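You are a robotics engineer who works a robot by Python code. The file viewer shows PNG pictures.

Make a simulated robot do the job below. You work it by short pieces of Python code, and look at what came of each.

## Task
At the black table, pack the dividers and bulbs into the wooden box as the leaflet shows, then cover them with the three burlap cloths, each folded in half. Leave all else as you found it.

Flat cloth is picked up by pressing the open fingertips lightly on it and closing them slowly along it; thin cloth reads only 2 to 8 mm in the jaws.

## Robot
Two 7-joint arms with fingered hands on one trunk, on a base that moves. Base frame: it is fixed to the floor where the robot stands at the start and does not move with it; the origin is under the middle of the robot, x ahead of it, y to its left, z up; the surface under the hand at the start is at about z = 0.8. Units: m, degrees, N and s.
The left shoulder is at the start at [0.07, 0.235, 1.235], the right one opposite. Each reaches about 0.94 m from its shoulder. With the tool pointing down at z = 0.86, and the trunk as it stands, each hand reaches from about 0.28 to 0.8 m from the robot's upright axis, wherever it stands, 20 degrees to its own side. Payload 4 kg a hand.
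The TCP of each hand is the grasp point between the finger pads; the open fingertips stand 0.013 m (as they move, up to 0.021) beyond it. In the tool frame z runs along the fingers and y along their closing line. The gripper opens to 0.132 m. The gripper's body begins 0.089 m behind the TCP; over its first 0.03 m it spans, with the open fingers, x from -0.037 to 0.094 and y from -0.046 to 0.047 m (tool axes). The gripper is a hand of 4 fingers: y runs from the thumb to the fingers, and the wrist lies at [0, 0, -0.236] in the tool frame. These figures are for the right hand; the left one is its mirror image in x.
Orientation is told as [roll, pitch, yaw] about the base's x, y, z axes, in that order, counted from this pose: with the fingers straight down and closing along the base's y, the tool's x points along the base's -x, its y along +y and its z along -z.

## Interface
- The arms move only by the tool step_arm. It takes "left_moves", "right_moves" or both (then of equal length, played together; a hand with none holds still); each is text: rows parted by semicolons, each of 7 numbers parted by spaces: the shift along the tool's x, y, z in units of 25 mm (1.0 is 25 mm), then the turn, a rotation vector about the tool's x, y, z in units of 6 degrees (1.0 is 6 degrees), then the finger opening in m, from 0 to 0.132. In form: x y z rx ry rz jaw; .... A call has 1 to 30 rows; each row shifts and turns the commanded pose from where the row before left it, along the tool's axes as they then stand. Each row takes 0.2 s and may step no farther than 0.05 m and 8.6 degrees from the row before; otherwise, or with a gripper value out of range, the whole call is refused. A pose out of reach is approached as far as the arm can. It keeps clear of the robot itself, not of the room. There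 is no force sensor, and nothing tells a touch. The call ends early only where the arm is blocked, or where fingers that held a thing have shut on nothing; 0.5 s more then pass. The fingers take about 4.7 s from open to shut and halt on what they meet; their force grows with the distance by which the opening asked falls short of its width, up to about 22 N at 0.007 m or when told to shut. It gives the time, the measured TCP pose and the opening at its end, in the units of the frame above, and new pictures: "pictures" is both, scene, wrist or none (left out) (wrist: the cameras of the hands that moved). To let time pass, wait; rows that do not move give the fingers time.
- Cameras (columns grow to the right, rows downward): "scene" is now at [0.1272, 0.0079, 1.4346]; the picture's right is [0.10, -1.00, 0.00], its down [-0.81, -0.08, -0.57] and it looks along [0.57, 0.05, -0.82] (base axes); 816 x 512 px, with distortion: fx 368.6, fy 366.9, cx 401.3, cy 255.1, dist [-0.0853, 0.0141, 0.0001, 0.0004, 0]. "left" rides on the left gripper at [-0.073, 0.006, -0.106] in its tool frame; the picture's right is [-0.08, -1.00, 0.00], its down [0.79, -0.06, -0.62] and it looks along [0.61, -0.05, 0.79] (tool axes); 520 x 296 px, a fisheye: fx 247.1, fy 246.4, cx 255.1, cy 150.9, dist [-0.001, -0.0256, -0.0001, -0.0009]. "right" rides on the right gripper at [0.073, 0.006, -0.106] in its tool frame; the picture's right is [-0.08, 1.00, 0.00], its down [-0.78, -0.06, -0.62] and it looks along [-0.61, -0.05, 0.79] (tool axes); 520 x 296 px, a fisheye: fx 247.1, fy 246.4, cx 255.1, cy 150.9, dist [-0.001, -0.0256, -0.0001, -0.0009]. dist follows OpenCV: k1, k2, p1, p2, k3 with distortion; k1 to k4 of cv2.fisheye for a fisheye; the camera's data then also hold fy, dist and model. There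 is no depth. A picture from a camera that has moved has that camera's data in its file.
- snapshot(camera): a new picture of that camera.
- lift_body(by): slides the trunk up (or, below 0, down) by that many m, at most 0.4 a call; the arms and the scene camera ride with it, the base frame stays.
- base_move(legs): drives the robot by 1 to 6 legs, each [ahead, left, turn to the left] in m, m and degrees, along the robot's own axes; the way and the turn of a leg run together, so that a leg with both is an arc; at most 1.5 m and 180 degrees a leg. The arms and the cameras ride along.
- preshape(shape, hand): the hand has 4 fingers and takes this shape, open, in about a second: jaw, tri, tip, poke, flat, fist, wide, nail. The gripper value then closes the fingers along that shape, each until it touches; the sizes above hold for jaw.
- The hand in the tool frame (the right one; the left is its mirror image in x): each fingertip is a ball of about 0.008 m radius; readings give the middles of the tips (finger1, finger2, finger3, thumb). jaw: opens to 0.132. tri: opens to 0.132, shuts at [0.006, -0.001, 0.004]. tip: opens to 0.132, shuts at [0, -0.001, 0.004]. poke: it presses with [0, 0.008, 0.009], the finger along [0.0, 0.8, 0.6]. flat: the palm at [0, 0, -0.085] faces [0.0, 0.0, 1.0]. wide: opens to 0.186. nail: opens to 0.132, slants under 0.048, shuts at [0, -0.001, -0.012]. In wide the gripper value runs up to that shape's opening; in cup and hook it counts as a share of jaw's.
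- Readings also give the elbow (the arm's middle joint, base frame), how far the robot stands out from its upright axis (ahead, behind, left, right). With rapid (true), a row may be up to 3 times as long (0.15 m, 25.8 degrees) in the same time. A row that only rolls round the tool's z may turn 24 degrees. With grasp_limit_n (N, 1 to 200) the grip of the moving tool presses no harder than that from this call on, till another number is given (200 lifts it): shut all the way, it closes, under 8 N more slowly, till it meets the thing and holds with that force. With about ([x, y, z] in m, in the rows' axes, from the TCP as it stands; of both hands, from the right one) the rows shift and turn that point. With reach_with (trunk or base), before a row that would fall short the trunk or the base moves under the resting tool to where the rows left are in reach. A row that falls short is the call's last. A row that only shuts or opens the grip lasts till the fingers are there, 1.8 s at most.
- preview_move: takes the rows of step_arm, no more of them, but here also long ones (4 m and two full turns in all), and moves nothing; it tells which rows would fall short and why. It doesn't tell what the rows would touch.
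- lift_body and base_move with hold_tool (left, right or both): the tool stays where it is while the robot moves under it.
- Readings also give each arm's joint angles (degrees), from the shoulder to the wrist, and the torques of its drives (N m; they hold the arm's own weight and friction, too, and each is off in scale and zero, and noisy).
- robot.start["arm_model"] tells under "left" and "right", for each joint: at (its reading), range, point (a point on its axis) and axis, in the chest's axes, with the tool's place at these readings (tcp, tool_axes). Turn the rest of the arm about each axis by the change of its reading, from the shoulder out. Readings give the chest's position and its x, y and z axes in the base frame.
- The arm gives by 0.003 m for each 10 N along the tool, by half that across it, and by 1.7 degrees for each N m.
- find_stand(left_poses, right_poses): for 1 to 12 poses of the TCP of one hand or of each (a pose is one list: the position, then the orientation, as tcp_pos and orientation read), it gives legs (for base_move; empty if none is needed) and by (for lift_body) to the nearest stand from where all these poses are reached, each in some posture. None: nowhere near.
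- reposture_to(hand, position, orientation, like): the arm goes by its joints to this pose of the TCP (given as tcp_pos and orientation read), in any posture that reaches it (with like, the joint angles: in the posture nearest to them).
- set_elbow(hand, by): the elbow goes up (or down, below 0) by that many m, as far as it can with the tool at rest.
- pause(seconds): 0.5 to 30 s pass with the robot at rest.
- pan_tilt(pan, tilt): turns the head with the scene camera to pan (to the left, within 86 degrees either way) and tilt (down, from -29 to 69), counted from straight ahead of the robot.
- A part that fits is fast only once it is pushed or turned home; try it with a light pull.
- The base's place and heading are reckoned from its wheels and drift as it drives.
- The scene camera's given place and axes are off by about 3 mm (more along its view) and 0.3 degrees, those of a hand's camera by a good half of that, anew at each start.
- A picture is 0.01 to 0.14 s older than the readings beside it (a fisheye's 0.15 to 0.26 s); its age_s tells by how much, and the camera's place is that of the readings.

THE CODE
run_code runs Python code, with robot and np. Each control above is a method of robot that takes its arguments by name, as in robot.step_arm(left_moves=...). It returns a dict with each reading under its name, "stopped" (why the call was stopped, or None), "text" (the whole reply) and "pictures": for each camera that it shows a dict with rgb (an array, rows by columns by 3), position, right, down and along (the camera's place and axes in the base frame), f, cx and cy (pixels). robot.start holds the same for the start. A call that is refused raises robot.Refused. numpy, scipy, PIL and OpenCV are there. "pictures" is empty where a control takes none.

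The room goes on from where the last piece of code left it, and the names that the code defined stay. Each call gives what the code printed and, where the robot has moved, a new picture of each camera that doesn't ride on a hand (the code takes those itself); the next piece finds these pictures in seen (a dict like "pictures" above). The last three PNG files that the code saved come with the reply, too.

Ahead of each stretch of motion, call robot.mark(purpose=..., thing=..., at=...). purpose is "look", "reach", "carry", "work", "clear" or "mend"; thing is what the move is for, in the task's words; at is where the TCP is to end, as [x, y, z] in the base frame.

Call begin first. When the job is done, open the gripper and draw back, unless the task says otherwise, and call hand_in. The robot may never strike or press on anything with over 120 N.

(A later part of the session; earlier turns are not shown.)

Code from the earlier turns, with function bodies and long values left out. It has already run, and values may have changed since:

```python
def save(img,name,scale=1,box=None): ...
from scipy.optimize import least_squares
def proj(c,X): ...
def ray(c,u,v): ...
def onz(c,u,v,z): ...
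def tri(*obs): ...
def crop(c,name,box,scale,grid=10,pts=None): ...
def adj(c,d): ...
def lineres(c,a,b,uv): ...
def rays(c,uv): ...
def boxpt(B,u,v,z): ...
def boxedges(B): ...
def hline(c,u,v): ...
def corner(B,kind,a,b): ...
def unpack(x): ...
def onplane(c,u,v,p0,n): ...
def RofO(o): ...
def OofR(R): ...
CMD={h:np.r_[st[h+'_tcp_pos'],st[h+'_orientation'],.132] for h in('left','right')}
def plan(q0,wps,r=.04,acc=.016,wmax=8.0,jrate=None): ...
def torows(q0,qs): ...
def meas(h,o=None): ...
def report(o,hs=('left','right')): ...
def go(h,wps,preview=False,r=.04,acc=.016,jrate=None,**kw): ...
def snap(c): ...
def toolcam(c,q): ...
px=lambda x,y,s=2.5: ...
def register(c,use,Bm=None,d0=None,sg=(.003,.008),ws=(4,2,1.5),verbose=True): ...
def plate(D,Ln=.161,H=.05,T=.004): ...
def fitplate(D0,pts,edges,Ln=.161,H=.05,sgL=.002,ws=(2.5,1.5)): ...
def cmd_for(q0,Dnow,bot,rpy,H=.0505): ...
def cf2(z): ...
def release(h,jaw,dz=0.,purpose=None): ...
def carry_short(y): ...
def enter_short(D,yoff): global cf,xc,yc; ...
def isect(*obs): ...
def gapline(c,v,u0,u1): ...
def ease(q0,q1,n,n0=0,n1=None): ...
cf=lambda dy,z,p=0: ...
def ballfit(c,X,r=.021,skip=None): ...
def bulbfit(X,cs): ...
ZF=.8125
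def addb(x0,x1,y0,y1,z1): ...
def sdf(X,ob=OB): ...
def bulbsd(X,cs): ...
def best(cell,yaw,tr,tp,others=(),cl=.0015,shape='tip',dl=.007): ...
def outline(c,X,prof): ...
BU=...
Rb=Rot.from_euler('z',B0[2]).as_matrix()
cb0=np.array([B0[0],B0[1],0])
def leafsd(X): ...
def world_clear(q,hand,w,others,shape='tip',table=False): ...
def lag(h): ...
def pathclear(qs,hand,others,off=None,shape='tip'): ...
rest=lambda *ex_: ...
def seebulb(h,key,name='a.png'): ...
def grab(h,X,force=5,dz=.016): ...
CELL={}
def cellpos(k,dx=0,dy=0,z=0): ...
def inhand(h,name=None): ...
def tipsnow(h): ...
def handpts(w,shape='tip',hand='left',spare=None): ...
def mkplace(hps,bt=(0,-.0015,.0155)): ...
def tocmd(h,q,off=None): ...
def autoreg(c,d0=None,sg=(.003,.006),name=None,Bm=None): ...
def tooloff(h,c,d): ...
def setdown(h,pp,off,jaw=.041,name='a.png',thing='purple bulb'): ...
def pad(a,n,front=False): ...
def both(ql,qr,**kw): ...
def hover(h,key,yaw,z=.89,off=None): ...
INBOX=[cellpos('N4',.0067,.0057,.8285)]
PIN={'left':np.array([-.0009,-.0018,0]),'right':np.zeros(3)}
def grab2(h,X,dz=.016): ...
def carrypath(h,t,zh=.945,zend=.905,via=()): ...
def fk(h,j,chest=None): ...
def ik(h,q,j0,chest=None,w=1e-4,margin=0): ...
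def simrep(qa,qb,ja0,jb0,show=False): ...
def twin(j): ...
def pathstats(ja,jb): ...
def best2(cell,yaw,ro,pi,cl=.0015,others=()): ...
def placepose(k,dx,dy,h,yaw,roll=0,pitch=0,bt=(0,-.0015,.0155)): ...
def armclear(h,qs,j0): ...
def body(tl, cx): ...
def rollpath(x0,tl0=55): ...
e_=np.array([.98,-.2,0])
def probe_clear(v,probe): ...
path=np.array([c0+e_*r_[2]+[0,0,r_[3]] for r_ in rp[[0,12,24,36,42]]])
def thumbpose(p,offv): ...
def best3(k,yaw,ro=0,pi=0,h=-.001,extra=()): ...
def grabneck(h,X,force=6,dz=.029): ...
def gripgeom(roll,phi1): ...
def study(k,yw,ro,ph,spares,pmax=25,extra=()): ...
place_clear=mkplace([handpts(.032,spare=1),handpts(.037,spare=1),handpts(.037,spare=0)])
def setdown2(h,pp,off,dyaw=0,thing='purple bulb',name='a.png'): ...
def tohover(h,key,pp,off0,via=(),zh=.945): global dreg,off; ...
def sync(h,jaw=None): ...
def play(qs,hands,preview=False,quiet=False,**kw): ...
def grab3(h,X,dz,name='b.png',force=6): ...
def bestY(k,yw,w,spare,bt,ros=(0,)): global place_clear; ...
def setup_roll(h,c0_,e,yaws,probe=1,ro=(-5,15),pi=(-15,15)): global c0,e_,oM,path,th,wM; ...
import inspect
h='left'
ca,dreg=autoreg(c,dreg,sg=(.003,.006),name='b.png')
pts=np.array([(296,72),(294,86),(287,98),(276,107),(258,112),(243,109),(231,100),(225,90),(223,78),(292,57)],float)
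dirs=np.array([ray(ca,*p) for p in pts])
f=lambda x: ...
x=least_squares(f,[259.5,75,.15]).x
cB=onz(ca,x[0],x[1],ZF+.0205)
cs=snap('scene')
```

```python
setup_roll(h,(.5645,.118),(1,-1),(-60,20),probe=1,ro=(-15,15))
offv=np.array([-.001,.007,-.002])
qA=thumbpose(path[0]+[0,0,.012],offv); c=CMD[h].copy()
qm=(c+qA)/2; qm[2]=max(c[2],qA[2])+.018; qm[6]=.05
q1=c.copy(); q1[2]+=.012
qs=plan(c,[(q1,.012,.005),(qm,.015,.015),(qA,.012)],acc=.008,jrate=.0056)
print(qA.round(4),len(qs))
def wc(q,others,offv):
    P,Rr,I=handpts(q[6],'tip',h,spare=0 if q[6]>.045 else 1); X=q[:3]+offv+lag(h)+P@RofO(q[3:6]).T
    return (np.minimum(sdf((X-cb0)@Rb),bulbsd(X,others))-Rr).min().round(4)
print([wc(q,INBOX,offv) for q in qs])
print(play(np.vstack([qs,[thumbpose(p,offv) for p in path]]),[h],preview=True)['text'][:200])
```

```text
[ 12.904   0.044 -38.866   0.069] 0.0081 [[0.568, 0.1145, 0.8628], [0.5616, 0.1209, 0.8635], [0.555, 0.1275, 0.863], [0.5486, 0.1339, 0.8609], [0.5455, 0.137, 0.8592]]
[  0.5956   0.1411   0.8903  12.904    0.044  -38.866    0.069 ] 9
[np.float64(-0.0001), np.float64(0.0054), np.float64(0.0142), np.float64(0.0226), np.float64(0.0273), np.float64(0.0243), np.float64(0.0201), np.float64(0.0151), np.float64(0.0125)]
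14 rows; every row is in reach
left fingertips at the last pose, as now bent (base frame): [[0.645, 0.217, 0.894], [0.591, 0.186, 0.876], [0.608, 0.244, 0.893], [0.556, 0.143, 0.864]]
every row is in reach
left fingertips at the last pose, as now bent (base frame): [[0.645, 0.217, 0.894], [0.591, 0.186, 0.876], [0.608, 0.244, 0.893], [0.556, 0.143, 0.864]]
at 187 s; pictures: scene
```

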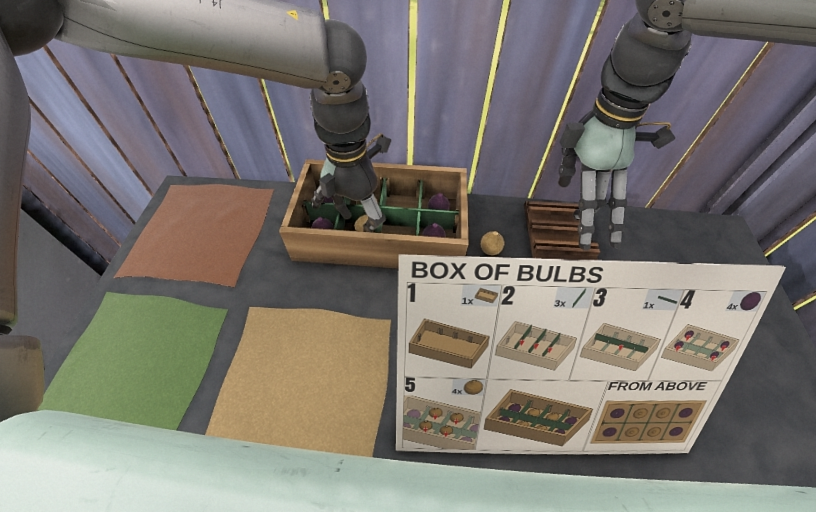

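```python
robot.mark(purpose='mend',thing='yellow bulb',at=thumbpose(path[-1],offv)[:3].round(3).tolist())
o=play(qs,[h],grasp_limit_n=5); print(o['left_fingertips'])
c=snap(h); ca,dreg=autoreg(c,np.r_[offv,dreg[3:]],sg=(.003,.006),name='b.png'); off=tooloff(h,c,dreg); print(off)
tipw=meas(h)[:3]+off+RofO(meas(h)[3:6])@(np.array(o['left_fingertips'][3])+PIN[h]*.8); print('thumb',tipw.round(4),'want',(path[0]+[0,0,.012]).round(4))
crop(c,'a.png',(240,30,440,200),5,grid=0,pts=proj(ca,[tipw,cB,*path]))
```

```text
9 rows
t 188.8 stopped None chest [0.0049, -0.0006, 1.1737]
left meas [0.5954, 0.1416, 0.89, 12.8, 0.3, -38.6, 0.0676] 
   cmd [0.5956, 0.1411, 0.8903, 12.904, 0.044, -38.866, 0.069] 
   elbow [0.382, 0.286, 1.3219] joints [118.8, 12.2, -130.8, 92.2, -63.5, 16.7, -143.6] tq [20.34, 3.11, 5.17, -4.0, -0.19, -0.21, -0.05]
[[-0.0225, 0.0987, -0.0081], [-0.0001, 0.0423, 0.0059], [0.0232, 0.102, -0.0122], [0.0002, -0.0429, 0.0028]]
reg [-0.0007  0.0076 -0.0018  0.0008 -0.0051  0.0086] [('iF', 13, -0.2), ('iL', 42, 0.1), ('iN', 39, -0.0), ('oF', 13, 0.2), ('oL', 32, -0.1), ('oN', 38, 0.0)]
[-0.00064377  0.00731923 -0.00195625]
thumb [0.5685 0.1153 0.8755] want [0.568  0.1145 0.8748]
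at 189 s; pictures: scene, b.png, a.png
```

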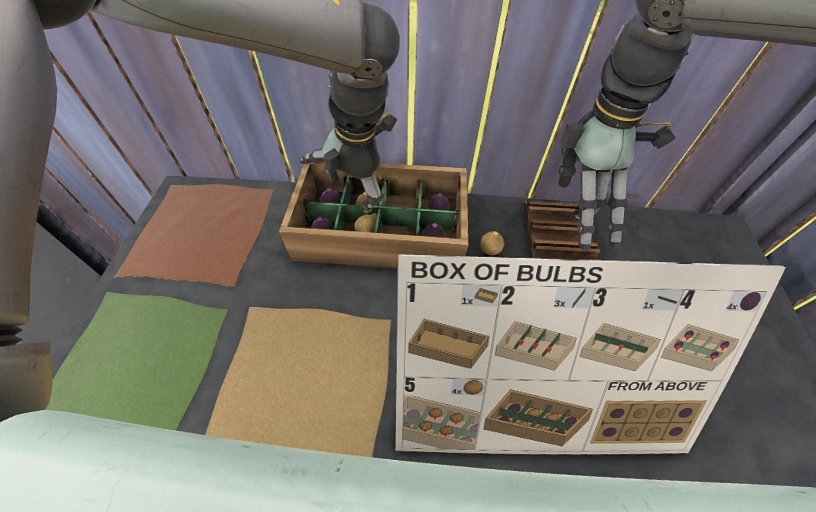

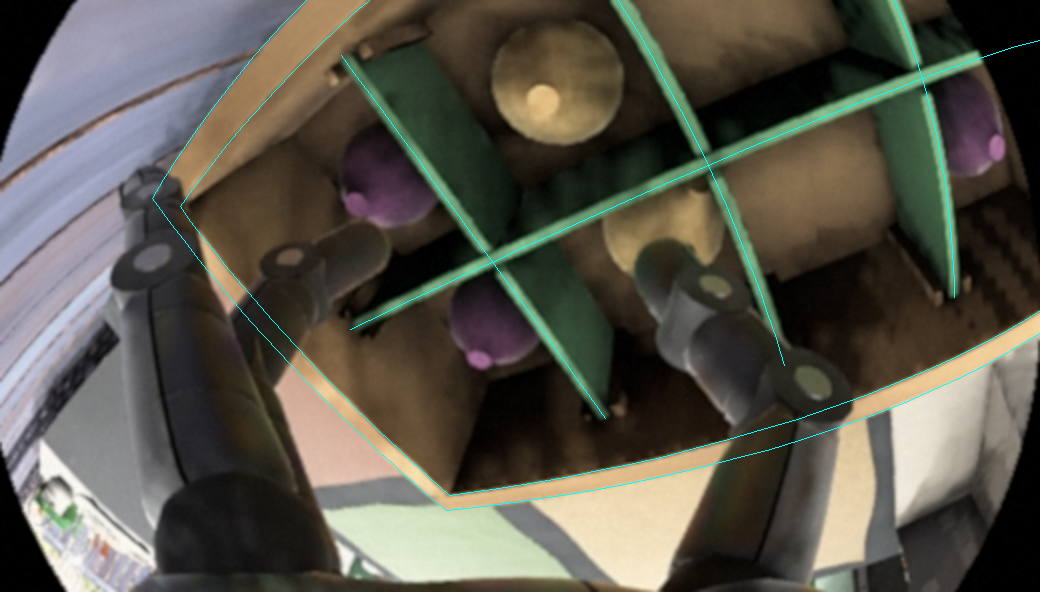

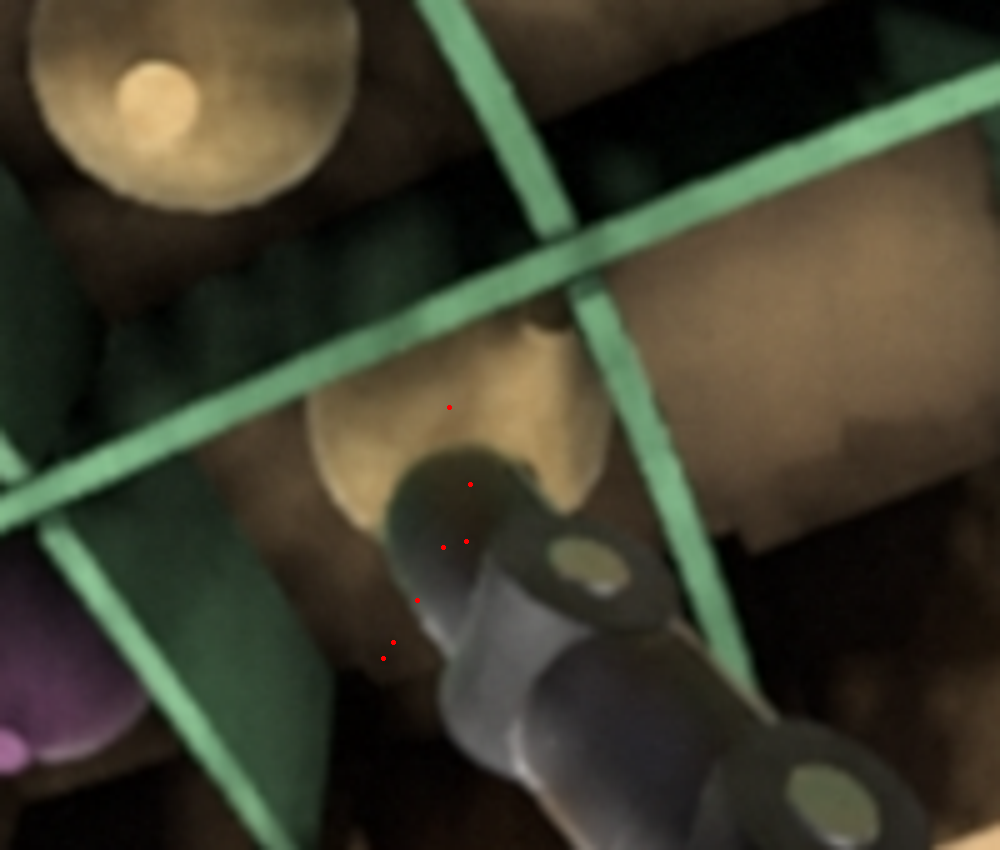

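```python
offv=offv+(tipw-(path[0]+[0,0,.012]))
lg=lag(h).copy()
def tp(p): 
    q=thumbpose(p,offv); q[:3]+=lag(h)-lg; return q
qT=tp(path[0]-[0,0,.002])
o=go(h,[(qT,.006)],acc=.005); print(o['left_fingertips']); print(lag(h)-lg)
c=snap(h); crop(c,'a.png',(240,30,440,200),5,grid=0)
```

```text
4 rows
t 190.0 stopped None chest [0.0036, -0.0007, 1.1736]
left meas [0.5955, 0.1409, 0.8788, 12.4, 0.3, -38.6, 0.0669] 
   cmd [0.5955, 0.1405, 0.876, 12.904, 0.044, -38.866, 0.069] 
   elbow [0.3849, 0.285, 1.314] joints [117.4, 12.0, -131.1, 91.6, -62.7, 16.0, -143.7] tq [17.23, 2.47, 4.08, -4.16, 0.31, -0.13, -0.07]
[[-0.0225, 0.0987, -0.0081], [-0.0001, 0.0423, 0.0059], [0.0232, 0.102, -0.0122], [0.0002, -0.0429, 0.0028]]
[ 2.01216274e-04 -2.32585931e-05  3.12758207e-03]
at 190 s; pictures: scene, a.png
```

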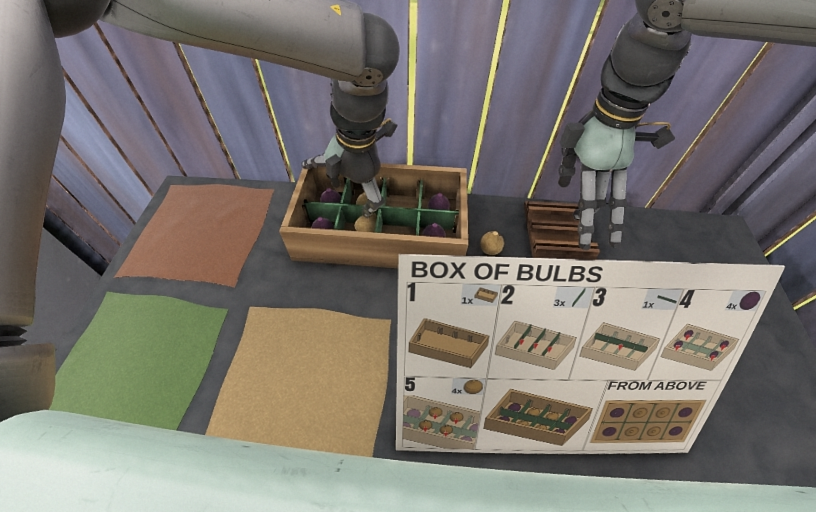

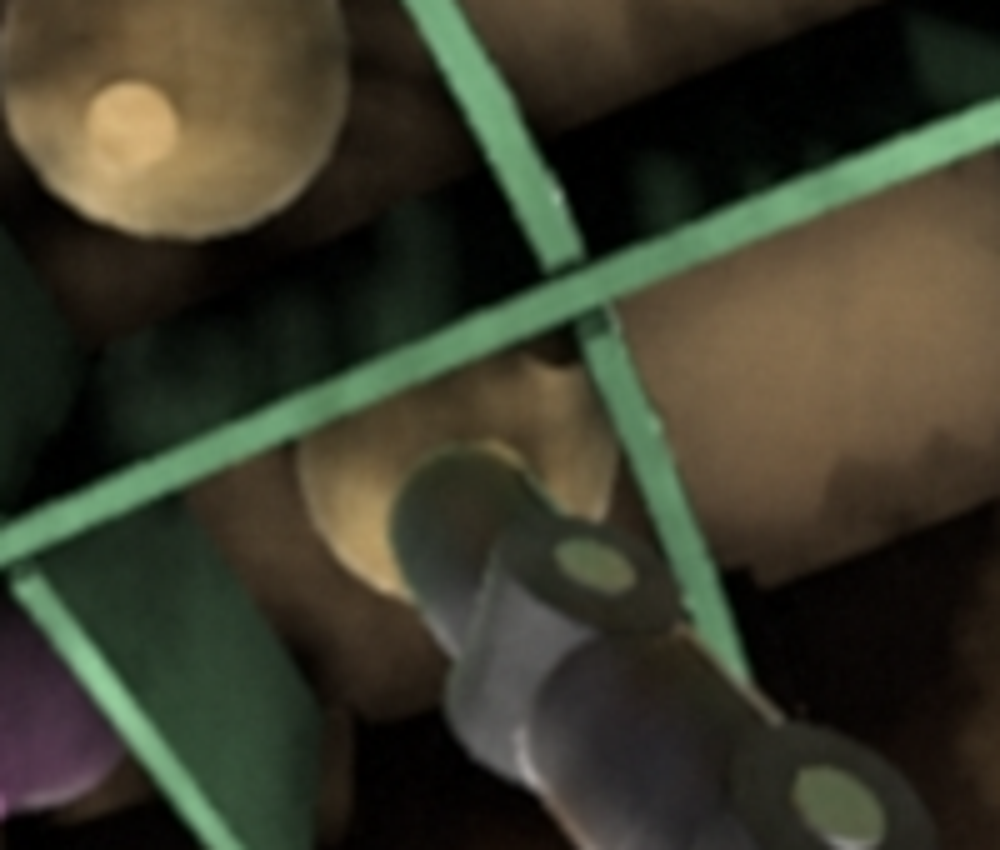

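```python
wps=[(tp(p-[0,0,.0008]),.004,.002) for p in path[1:]]
o=go(h,wps,acc=.004); print(o['left_fingertips']); print(lag(h)-lg)
c=snap(h); save(c['rgb'],'a.png',2); cs=snap('scene'); crop(cs,'b.png',(320,180,420,260),10,grid=10)
```

```text
10 rows
t 192.6 stopped None chest [0.0029, -0.0001, 1.1743]
left meas [0.5724, 0.1649, 0.8792, 12.2, 0.1, -39.2, 0.067] 
   cmd [0.5729, 0.163, 0.8736, 12.904, 0.044, -38.866, 0.069] 
   elbow [0.379, 0.3218, 1.312] joints [117.3, 18.4, -128.5, 98.4, -65.3, 11.7, -144.1] tq [13.14, 0.64, 5.21, -2.15, 1.63, -0.17, 0.1]
[[-0.0225, 0.0987, -0.0081], [-0.0001, 0.0423, 0.0059], [0.0232, 0.102, -0.0122], [-0.0005, -0.0429, 0.0034]]
[-0.00038414  0.0014621   0.00589805]
at 193 s; pictures: scene, a.png, b.png
```

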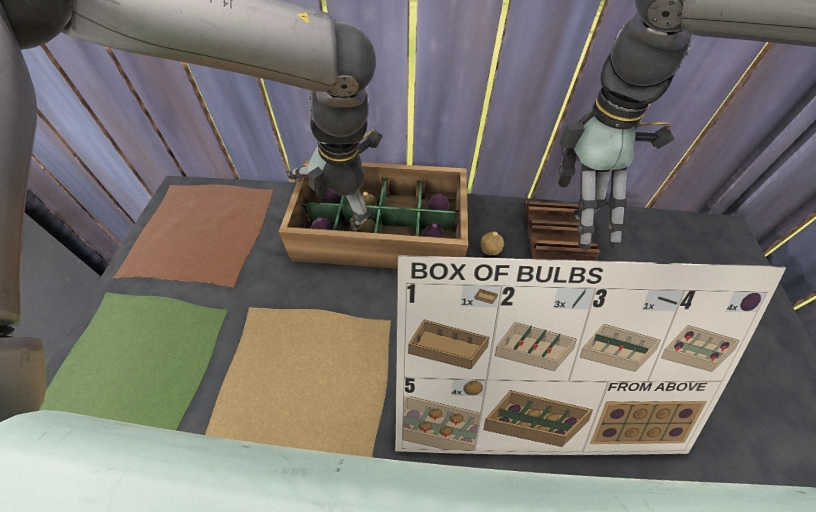

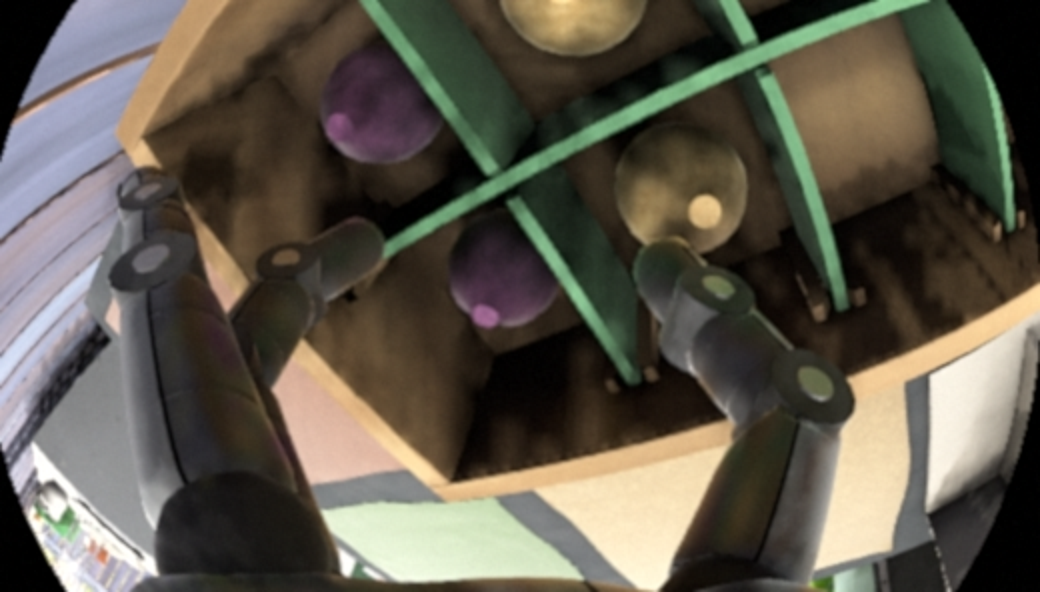

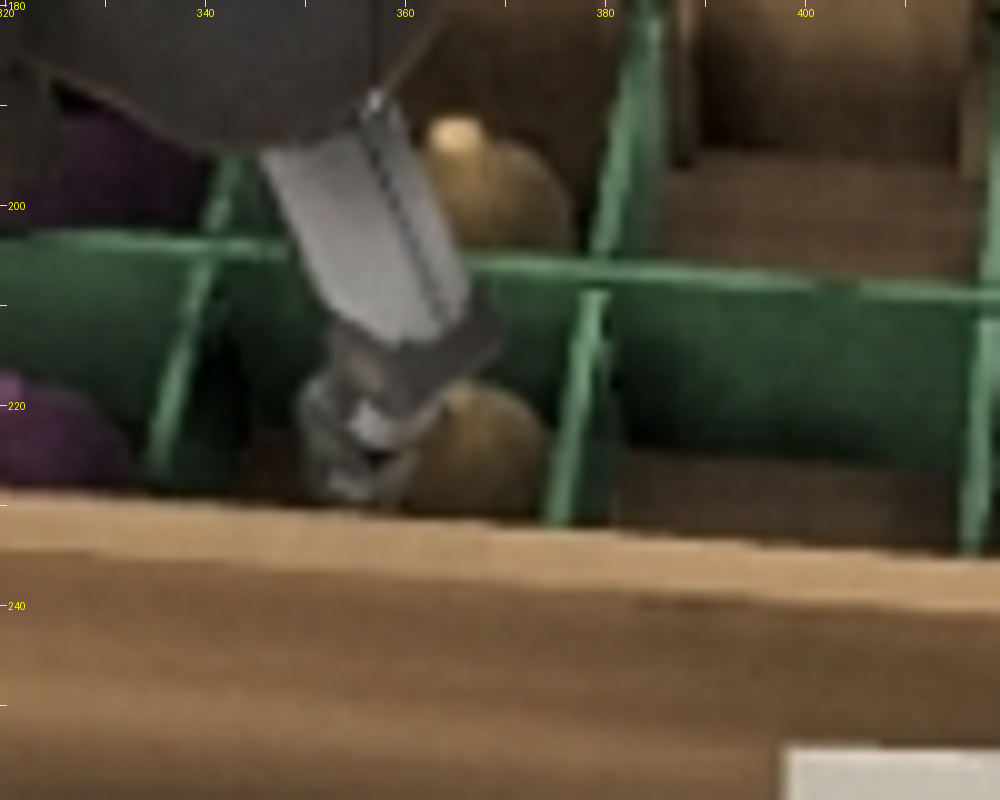

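```python
ca,dreg=autoreg(c,dreg,sg=(.003,.006)); 
print('N2 bulb',onz(ca,340.5,94,.831).round(4),'neck',onz(ca,352.5,105.5,.859).round(4))
INBOX.append(np.r_[onz(ca,340.5,94,.831)[:2],.8285]); del BU['Y2']
BT=(0,-.001,.0125)
for yr in((20,60),(120,160)): bestY('F3',yr,.035,1.2,BT)
for yr in((-60,-20),(200,240)): bestY('N3',yr,.035,1.2,BT)
```

```text
reg [-0.0009  0.0078 -0.0031  0.0037 -0.0068  0.0085] [('iF', 9, -0.0), ('iL', 36, -0.0), ('iN', 33, -0.0), ('oF', 9, 0.1), ('oL', 25, -0.1), ('oN', 30, -0.1)]
N2 bulb [0.5531 0.1273 0.831 ] neck [0.5559 0.1213 0.859 ]
F3 [[0.0006, -0.0009, 0.0261, 37.0]]
F3 [[-0.0006, 0.0008, 0.0261, 143.0]]
N3 [[-0.0014, -0.0009, 0.0261, -36.0]]
N3 [[0.0009, 0.0009, 0.026, 217.0]]
at 193 s; pictures: none, as the robot has not moved
```

```python
c0_=CMD[h].copy(); qa=c0_.copy(); qa[:3]+=-e_*.0045+[0,0,.0015]; qb=qa.copy(); qb[:3]+=-e_*.003+[0,0,.012]; qc=qb.copy(); qc[2]+=.02
o=go(h,[(qa,.003,.001),(qb,.005,.003),(qc,.012)],acc=.004)
c=snap(h); ca,dreg=autoreg(c,dreg,sg=(.003,.006)); save(c['rgb'],'a.png',2); cs=snap('scene'); crop(cs,'b.png',(320,180,420,260),10,grid=10)
```

```text
8 rows
t 195.4 stopped None chest [0.0047, -0.0005, 1.1742]
left meas [0.5676, 0.169, 0.9076, 13.0, 0.1, -38.8, 0.0698] 
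   cmd [0.5676, 0.1683, 0.9071, 12.904, 0.044, -38.866, 0.069] 
   elbow [0.3681, 0.328, 1.33] joints [120.7, 19.6, -127.2, 100.8, -67.8, 13.2, -143.3] tq [19.9, 1.14, 5.8, -3.96, -0.27, -0.08, -0.11]
reg [-0.0016  0.007  -0.0044  0.0036 -0.0066  0.0074] [('iF', 3, 0.0), ('iL', 51, 0.0), ('iN', 39, -0.0), ('oF', 3, -0.0), ('oL', 41, -0.0), ('oN', 37, 0.0)]
at 195 s; pictures: scene, a.png, b.png
```

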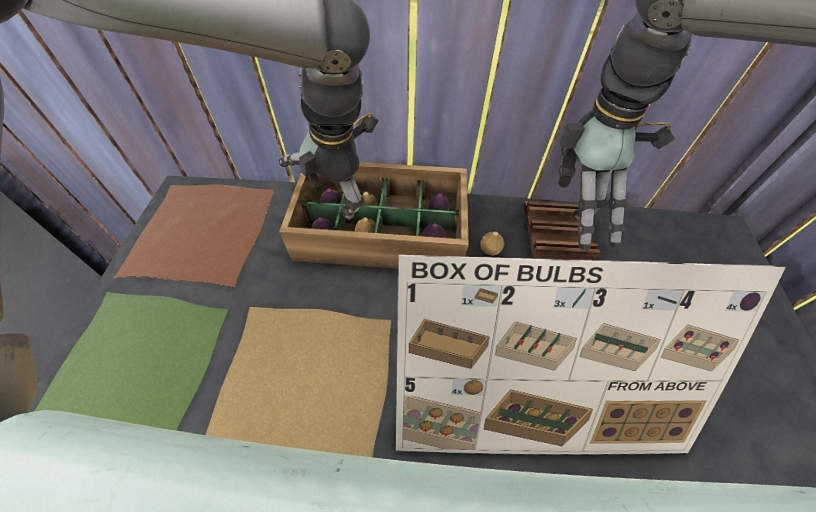

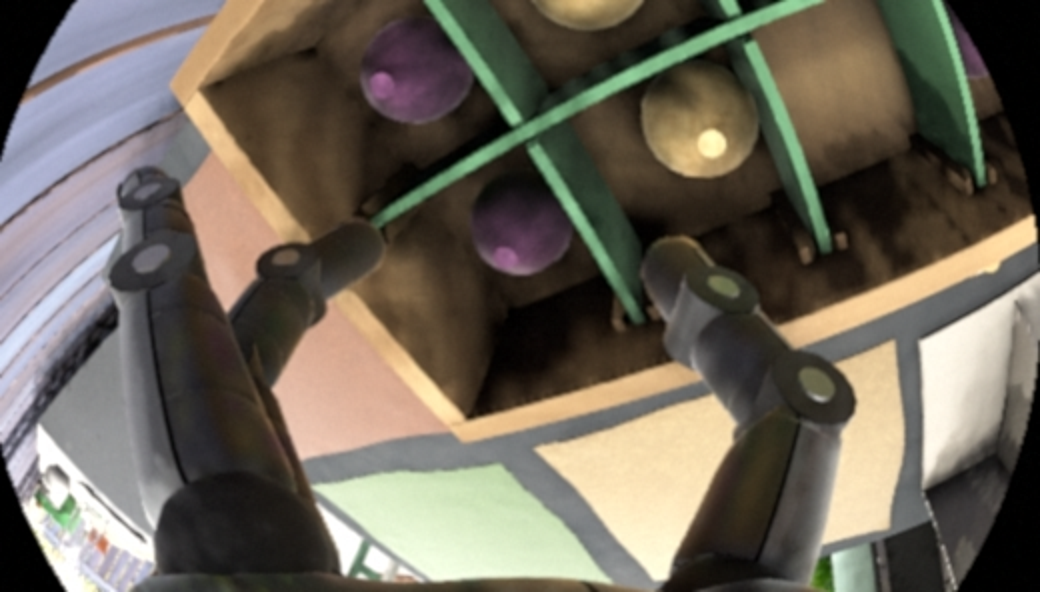

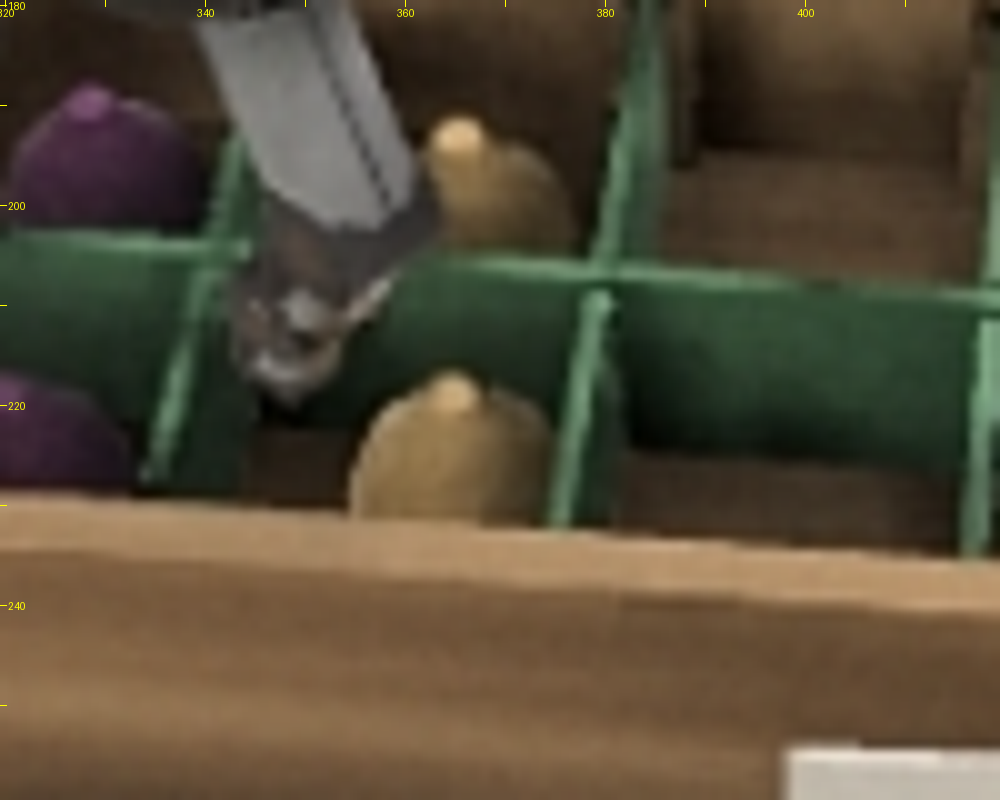

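```python
for n,a,b in(('N2',(349.5,60),(355.5,71.5)),('N1',(260.5,112),(253,128)),('F1',(208,35),(191,41))):
    print(n,onz(ca,*a,.8315).round(4),[onz(ca,*b,z).round(4)[:2] for z in(.852,.856,.86)])
P=lambda x,y,z:[x,y,z,0,0,90]
Lb=[P(.555,.55,.815),P(.555,.55,1.03)]; Rb_=[P(.555,.38,.815),P(.555,.38,1.03)]
Lg=[P(.2625,.55,.815),P(.2625,.55,1.03)]; Rg=[P(.2625,.38,.815),P(.2625,.38,1.03)]
Lt=[P(.2675,.26,.815),P(.2675,.34,1.03)]; Rt=[P(.2675,.17,.815),P(.2675,.17,1.03)]
Lx=[P(.65,.177,.885),P(.55,.177,1.02)]; Rx=[P(.65,.007,.885),P(.55,.007,1.02)]
for nm,l,r in(('brown',Lb+Lx,Rb_+Rx),('green',Lg+Lx,Rg+Rx),('tan',Lt+Lx,Rt+Rx),('all',Lb+Lg+Lt+Lx,Rb_+Rg+Rt+Rx)):
    try: print(nm,robot.find_stand(left_poses=l,right_poses=r)['text'][:300])
    except Exception as ex: print(nm,ex)
```

```text
N2 [0.5596 0.1165 0.8315] [array([0.5568, 0.116 ]), array([0.5582, 0.116 ]), array([0.5596, 0.116 ])]
N1 [0.552  0.1993 0.8315] [array([0.5499, 0.2024]), array([0.5514, 0.2002]), array([0.553, 0.198])]
F1 [0.6279 0.1985 0.8315] [array([0.63  , 0.2022]), array([0.6296, 0.2   ]), array([0.6291, 0.1978])]
brown legs: [[0.15, 0.225, 0.0]]
by: 0.1
green legs: None
by: None
tan legs: [[0.0, 0.0, 15.0]]
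by: 0.0
all legs: None
by: None
at 195 s; pictures: scene
```

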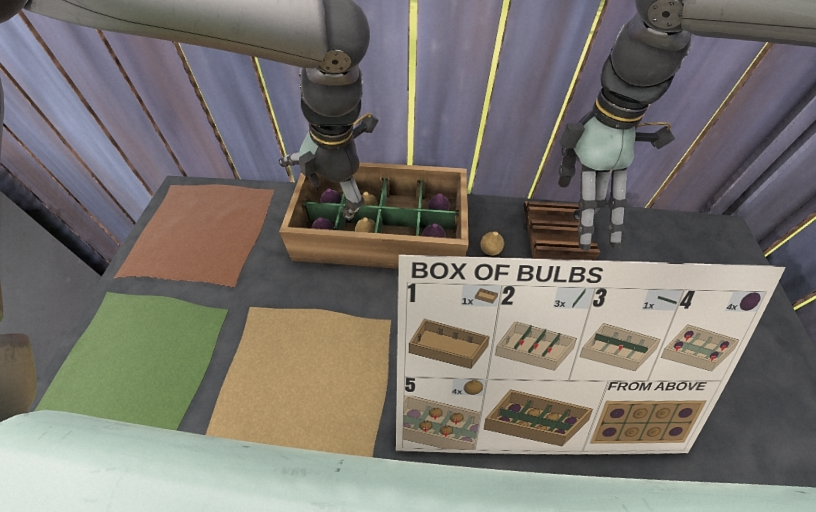

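```python
INBOX[-1]=np.array([.5596,.1165,.8285])
c=CMD['left']; ql=plan(c,[(np.r_[c[:2]+[-.005,.01],.96,8,0,-30,.069],.03,.03),([.53,.31,.99,0,0,90,.069],.04)],acc=.012)
h='right'; hv=hover(h,'Y4',97,z=.885); c=CMD[h]
qr=plan(c,[(np.r_[hv[:2],.94,hv[3:]],.035,.04),(hv,.02)],acc=.011)
fin=hv.copy(); fin[2]=.83
print(len(ql),len(qr),pathclear(np.vstack([qr,plan(hv,[(fin,.01)])]),h,rest('Y4')+INBOX),pathclear(ql,'left',INBOX))
n=len(ql); Q=np.c_[ql,pad(qr,n,front=True)]
print(play(Q,['left','right'],preview=True)['text'][:300])
```

```text
21 8 (30, 14, 15) (25, 0, 21)
21 rows; every row is in reach
left fingertips at the last pose, as now bent (base frame): [[0.432, 0.333, 0.998], [0.488, 0.31, 0.985], [0.428, 0.287, 1.002], [0.575, 0.31, 0.986]]
right fingertips at the last pose, as now bent (base frame): [[0.457, -0.158, 0.896], [0.523, -0.127, 0.879], [0.452, -0.113, 0.896], [0.593, -0.119, 0.882]]
every row is in reach
left fingertips at the last pose, as now bent (base frame): [[0.432, 0.333, 0.998], [0.488, 0.31, 0.985], [0.428, 0.287, 1.002], [0.575, 0.31, 0.986]]
right fingertips at the last pose, as now bent (base frame): [[0.457, -0.158, 0.896], [0.523, -0.127, 0.879], [0.452, -0.113, 0
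at 195 s; pictures: scene
```

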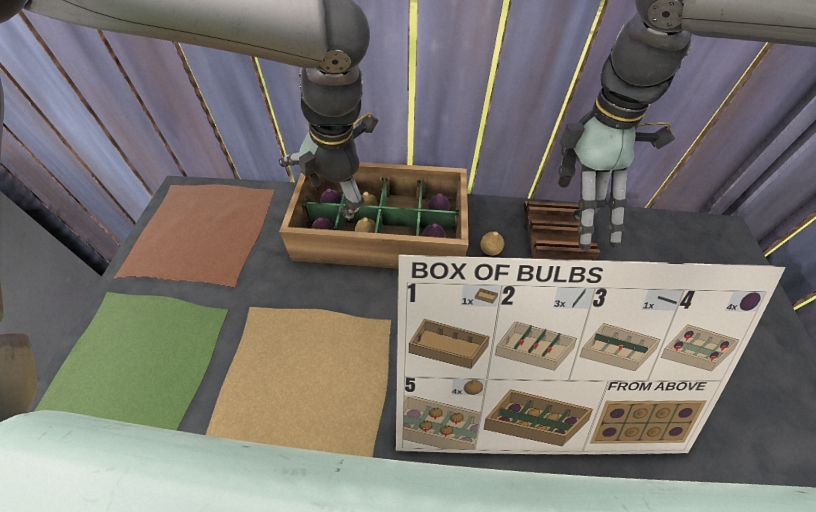

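```python
robot.mark(purpose='reach',thing='yellow bulb',at=[.558,-.124,.83])
Q=np.c_[ql,pad(np.vstack([np.repeat(CMD['right'][None],6,0),qr]),n)]
o=play(Q,['left','right']); Xz,Xr,cH=seebulb(h,'Y4'); crop(cH,'b.png',(215,45,295,125),10,grid=10)
```

```text
21 rows
t 200.4 stopped None chest [0.0046, 0.0008, 1.1741]
left meas [0.5301, 0.3114, 0.99, 0.2, -0.2, 90.2, 0.0698] 
   cmd [0.53, 0.31, 0.99, 0.0, 0.0, 90.0, 0.069] 
   elbow [0.281, 0.46, 1.338] joints [131.9, 44.2, -128.5, 101.1, -78.0, 26.6, -40.1] tq [16.23, -3.96, 6.09, -3.82, -0.01, 0.18, -0.13]
right meas [0.5574, -0.1232, 0.8849, -0.2, -0.3, 97.0, 0.0526] 
   cmd [0.5603, -0.1209, 0.885, 0.0, 0.0, 97.0, 0.054] 
   elbow [0.3811, -0.3402, 1.2919] joints [113.4, 21.9, -120.8, 95.1, -66.0, 19.4, -25.4] tq [21.24, -1.07, 8.97, -3.1, 0.07, 0.06, -0.19]
Y4 told frame: on plane [ 0.5566 -0.1256  0.816 ] by size [ 0.5566 -0.1256  0.8161] prior [ 0.5567 -0.1243  0.816 ]
at 200 s; pictures: scene, a.png, b.png
```

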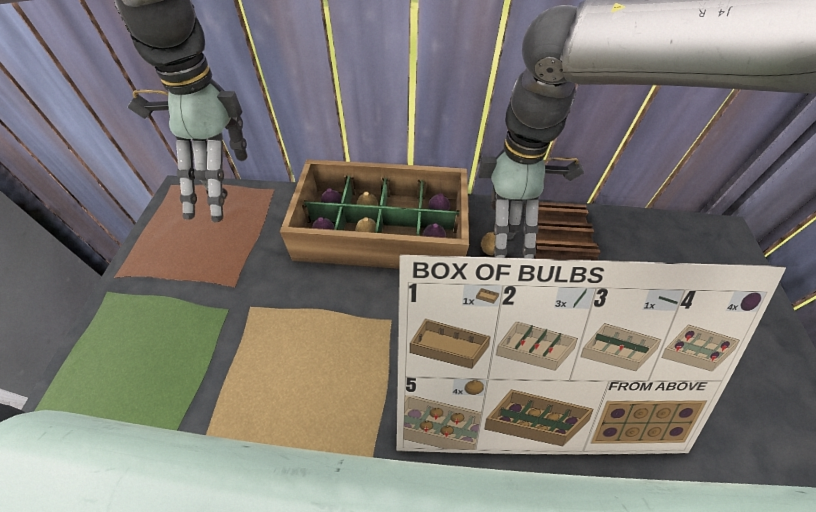

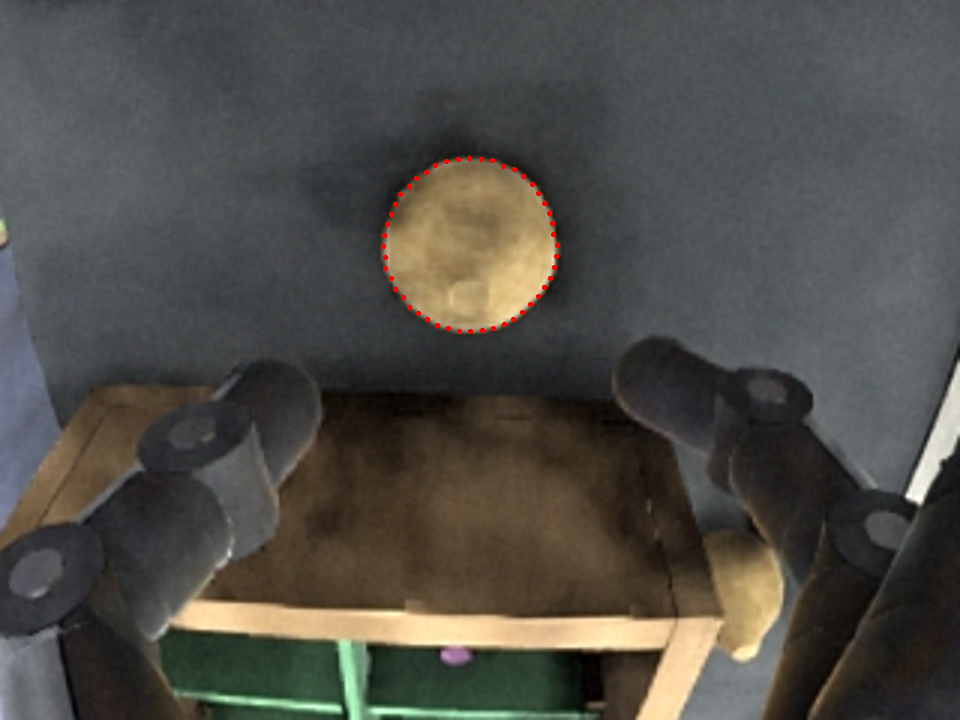

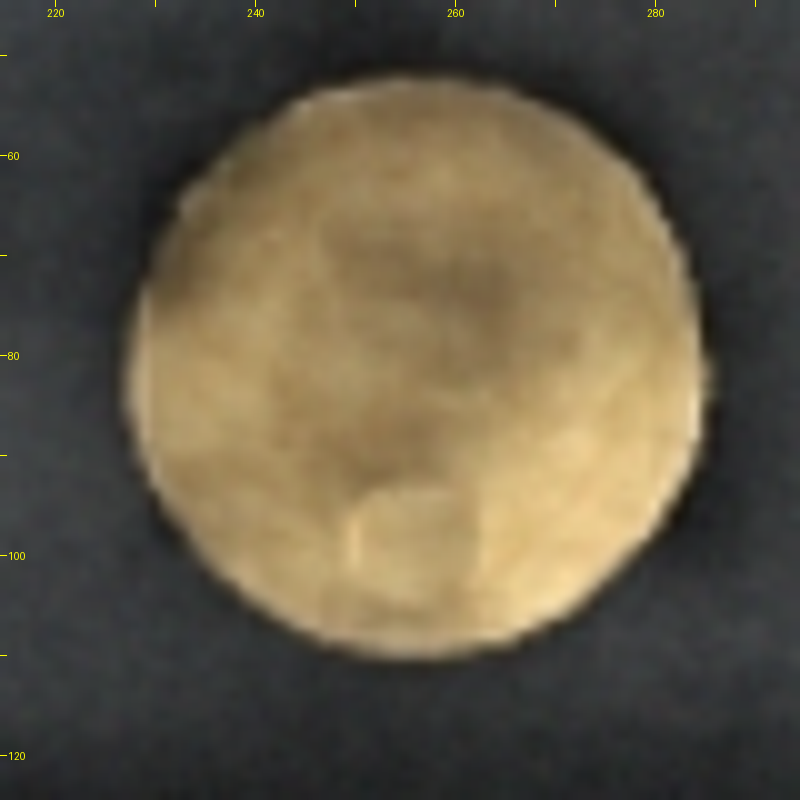

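```python
X=np.array([.5566,-.1256,.816]); dz=.0125
R=RofO(CMD[h][3:6]); t=X-R@np.array([-.001,-.001,0])+[0,0,dz]-lag(h); c=CMD[h]; g=np.r_[t,c[3:6],.050]
o=play(plan(c,[(np.r_[t[:2],t[2]+.03,c[3:6],.053],.02),(g,.012)],r=.01,jrate=.0056),[h])
cG,Xs,X0=inhand(h,'a.png'); T=toolcam(cG,meas(h)); print(proj(T,[Xs]),o[h+'_fingertips'])
crop(cG,'b.png',(170,70,340,180),6,grid=10,pts=proj(T,[o[h+'_fingertips'][1],o[h+'_fingertips'][3]]))
```

```text
5 rows
t 201.9 stopped None chest [0.0047, 0.0006, 1.1741]
right meas [0.5556, -0.1271, 0.8279, -0.2, -0.3, 97.0, 0.0496] 
   cmd [0.5586, -0.1244, 0.8286, 0.0, 0.0, 97.0, 0.05] 
   elbow [0.3919, -0.3378, 1.261] joints [108.1, 21.4, -123.7, 94.2, -61.5, 14.7, -25.4] tq [21.63, -0.51, 9.14, -2.58, 0.12, 0.01, -0.16]
bulb in tool: by size [-0.0016 -0.001   0.0128] on x=0 [ 0.     -0.0008  0.0102]
[[253.41281925 124.84558621]] [[0.0233, 0.0992, -0.0083], [-0.0003, 0.0318, 0.005], [-0.0233, 0.1031, -0.0126], [0.0002, -0.034, 0.003]]
at 202 s; pictures: scene, a.png, b.png
```

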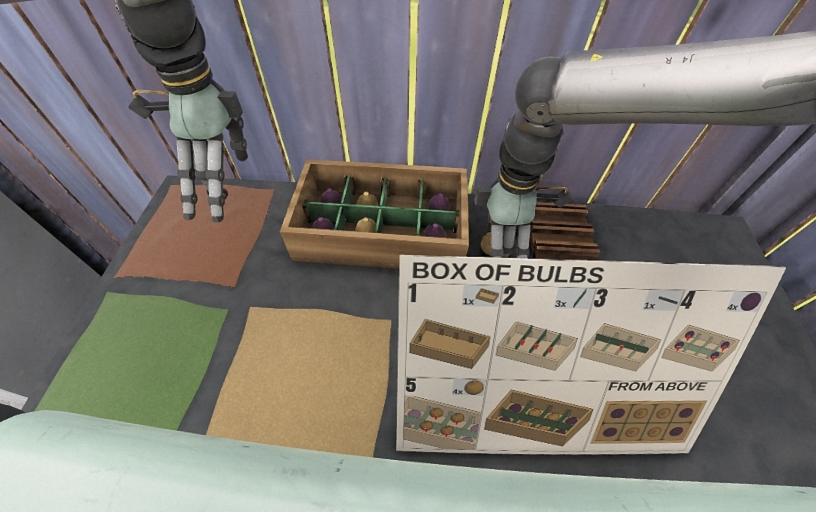

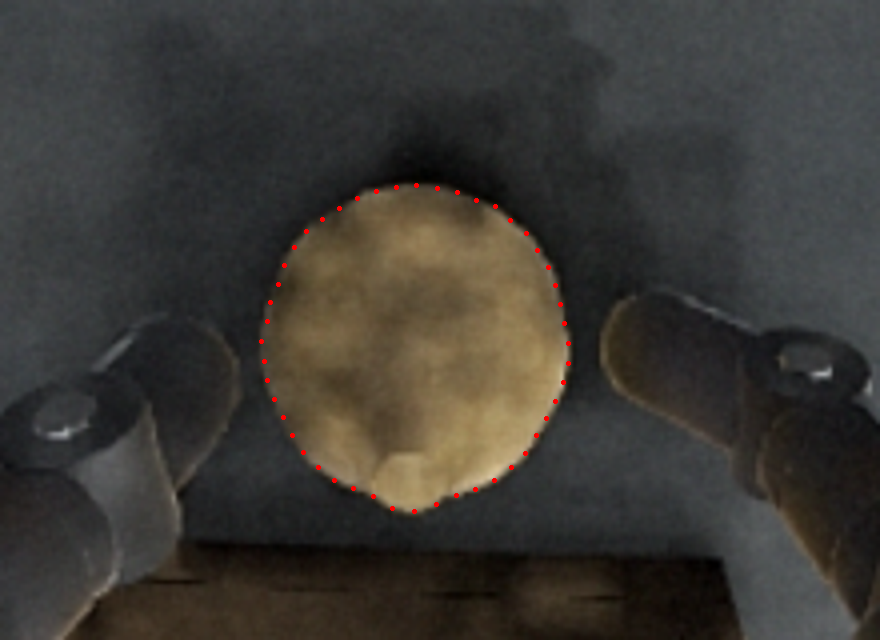

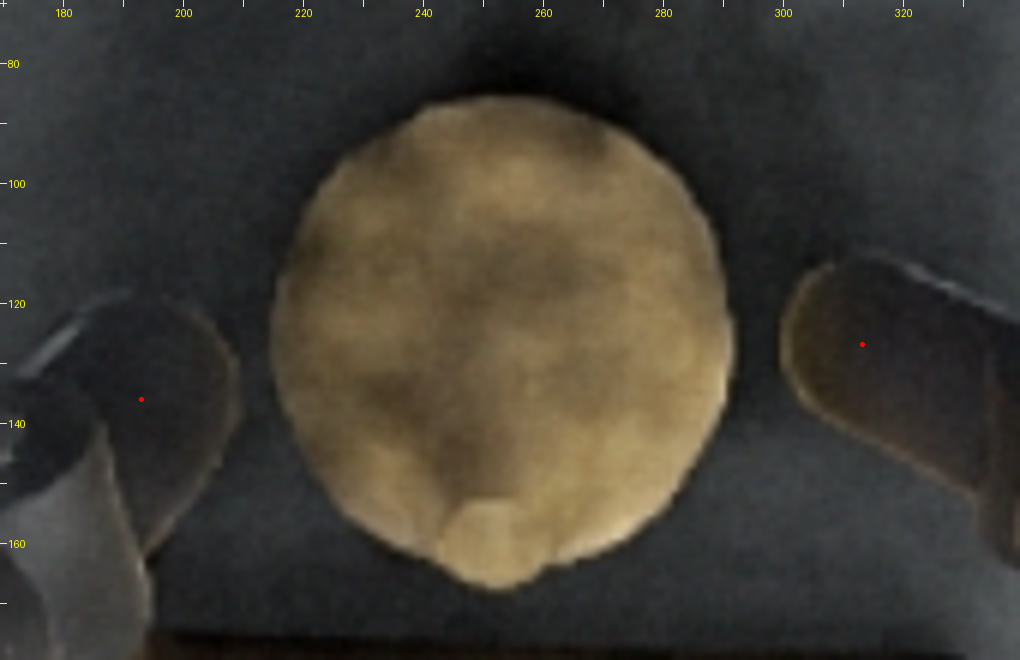

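```python
def tri2(obs):
    A=np.zeros((3,3)); b=np.zeros(3)
    for c_,u,v in obs:
        d=ray(c_,u,v); M=np.eye(3)-np.outer(d,d); A+=M; b+=M@np.array(c_['position'])
    return np.linalg.solve(A,b)
m=meas(h); Rm=RofO(m[3:6])
nk=tri2([(cH,255.7,98.8),(cG,252,160)]); print('neck',nk.round(4),((nk-m[:3])@Rm).round(4))
u0=proj(cH,[Xr])[0]; ct=tri2([(cH,*u0),(cG,253.2,124.3)]); print('centre',ct.round(4),((ct-m[:3])@Rm).round(4))
```

```text
neck [ 0.5569 -0.1253  0.8459] [-0.0017 -0.0016 -0.018 ]
centre [ 0.5565 -0.1244  0.8132] [-0.0025 -0.0012  0.0148]
at 202 s; pictures: none, as the robot has not moved
```

```python
g2=CMD[h].copy(); g2[:3]+=Rm@np.array([-.0004,0,-.0007]); g2[6]=.027
o=play([g2],[h],grasp_limit_n=6); print(o[h+'_fingertips'])
c,Xs,X0=inhand(h,'a.png'); T=toolcam(c,meas(h)); print(proj(T,[Xs]))
```

```text
1 rows
t 203.2 stopped None chest [0.0046, 0.0007, 1.1741]
right meas [0.5557, -0.1258, 0.8285, -0.2, -0.4, 97.0, 0.0349] 
   cmd [0.5586, -0.124, 0.8293, 0.0, 0.0, 97.0, 0.027] 
   elbow [0.3919, -0.3369, 1.2609] joints [108.1, 21.2, -123.6, 94.0, -61.6, 14.7, -25.4] tq [21.48, -1.04, 8.52, -2.44, 0.12, 0.04, -0.21]
[[0.0237, 0.0973, -0.0069], [-0.0004, 0.0238, 0.0047], [-0.0233, 0.098, -0.0075], [0.0002, -0.0266, 0.0032]]
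bulb in tool: by size [ 0.0002 -0.0005  0.0114] on x=0 [ 0.     -0.0005  0.0117]
[[254.37037305 123.9491457 ]]
at 203 s; pictures: scene, a.png
```

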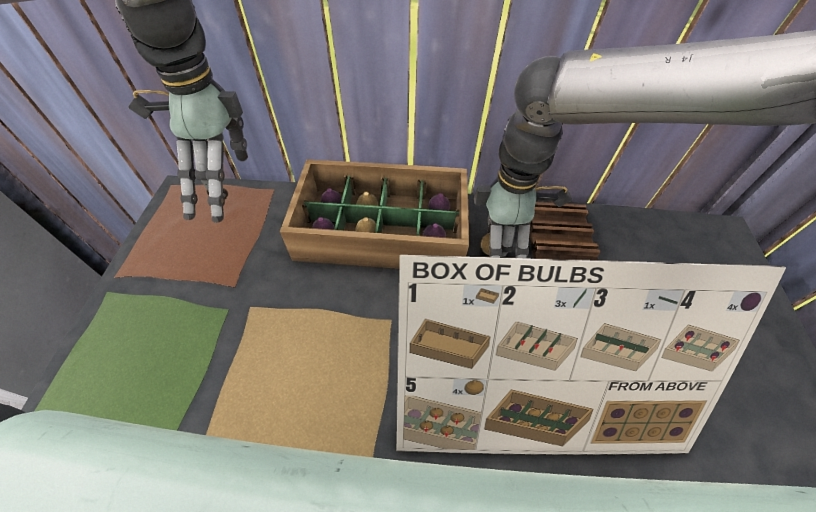

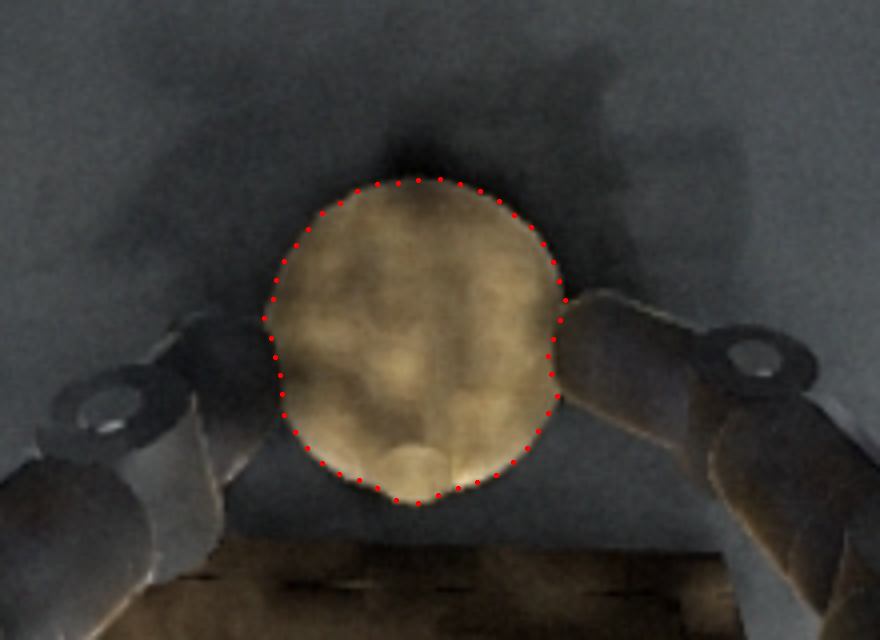

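```python
BT=(0,-.001,.0125)
def bestY2(k,yw,w,dw,spare,bt,ros=(0,),cl=.0003):
    global place_clear
    place_clear=mkplace([handpts(w,spare=spare,hand='right'),handpts(w+dw,spare=spare,hand='right')],bt); oth=[(b-cb0)@Rb for b in INBOX]
    out=[(ro,best2(CELL[k],yw,ro,0,cl=cl,others=oth)) for ro in ros]; print(k,out); return out
bestY2('F3',(120,160),.0345,.0035,.3,BT,ros=(-5,0,5,10,15));
```

```text
F3 [(-5, [-0.0008, 0.0045, 0.0199, 135.0]), (0, [-0.0038, 0.0018, 0.0183, 136.0]), (5, [-0.0079, -0.0014, 0.0185, 137.0]), (10, [-0.0116, -0.0043, 0.02, 138.0]), (15, [-0.015, -0.0072, 0.0223, 139.0])]
at 203 s; pictures: none, as the robot has not moved
```

```python
pp=placepose('F3',-.003,.0015,.020,137,bt=BT); print(pp.round(4))
tohover(h,'Y4',pp,np.array([.001,.001,.002]))
c,Xs,X0=inhand(h,'b.png'); T=toolcam(c,meas(h)); print(proj(T,[Xs]))
```

```text
[6.277000e-01 5.620000e-02 8.610000e-01 0.000000e+00 0.000000e+00
 1.372119e+02 0.000000e+00]
(20, 13, 14)
15 rows; every row is in reach
right fingertips at the last pose, as now bent (base frame): [[0.577, -0.032, 0.866], [0.61, 0.037, 0.855], [0.543, -0.002, 0.867], [0.645, 0.074, 0.857]]
14 rows
t 206.9 stopped None chest [0.0047, 0.0019, 1.1735]
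right meas [0.6273, 0.0549, 0.9051, -0.4, 0.3, 137.0, 0.0312] 
   cmd [0.6296, 0.057, 0.905, 0.0, 0.0, 137.2119, 0.027] 
   elbow [0.3862, -0.1319, 1.278] joints [111.6, -13.4, -130.5, 55.2, -61.6, 41.9, -64.9] tq [23.53, 3.26, 5.09, -6.45, 0.13, 0.06, -0.2]
reg [-0.0023  0.0003  0.0026  0.0053 -0.0114 -0.0032] [('iF', 35, 0.0), ('iL', 18, 0.1), ('iN', 36, 0.0), ('iR', 42, 0.1), ('oF', 36, -0.0), ('oL', 17, 0.1), ('oN', 34, 0.1), ('oR', 42, -0.2)]
[-0.0009  0.0011  0.0023] [[0.0234, 0.0782, 0.0035], [0.0003, 0.0233, 0.0045], [-0.0229, 0.0782, 0.0035], [0.0002, -0.0245, 0.0028]]
bulb in tool: by size [-0.0056 -0.0003  0.0214] on x=0 [0.     0.0001 0.0123]
[[255.32768641 122.9119114 ]]
at 207 s; pictures: scene, a.png, b.png
```

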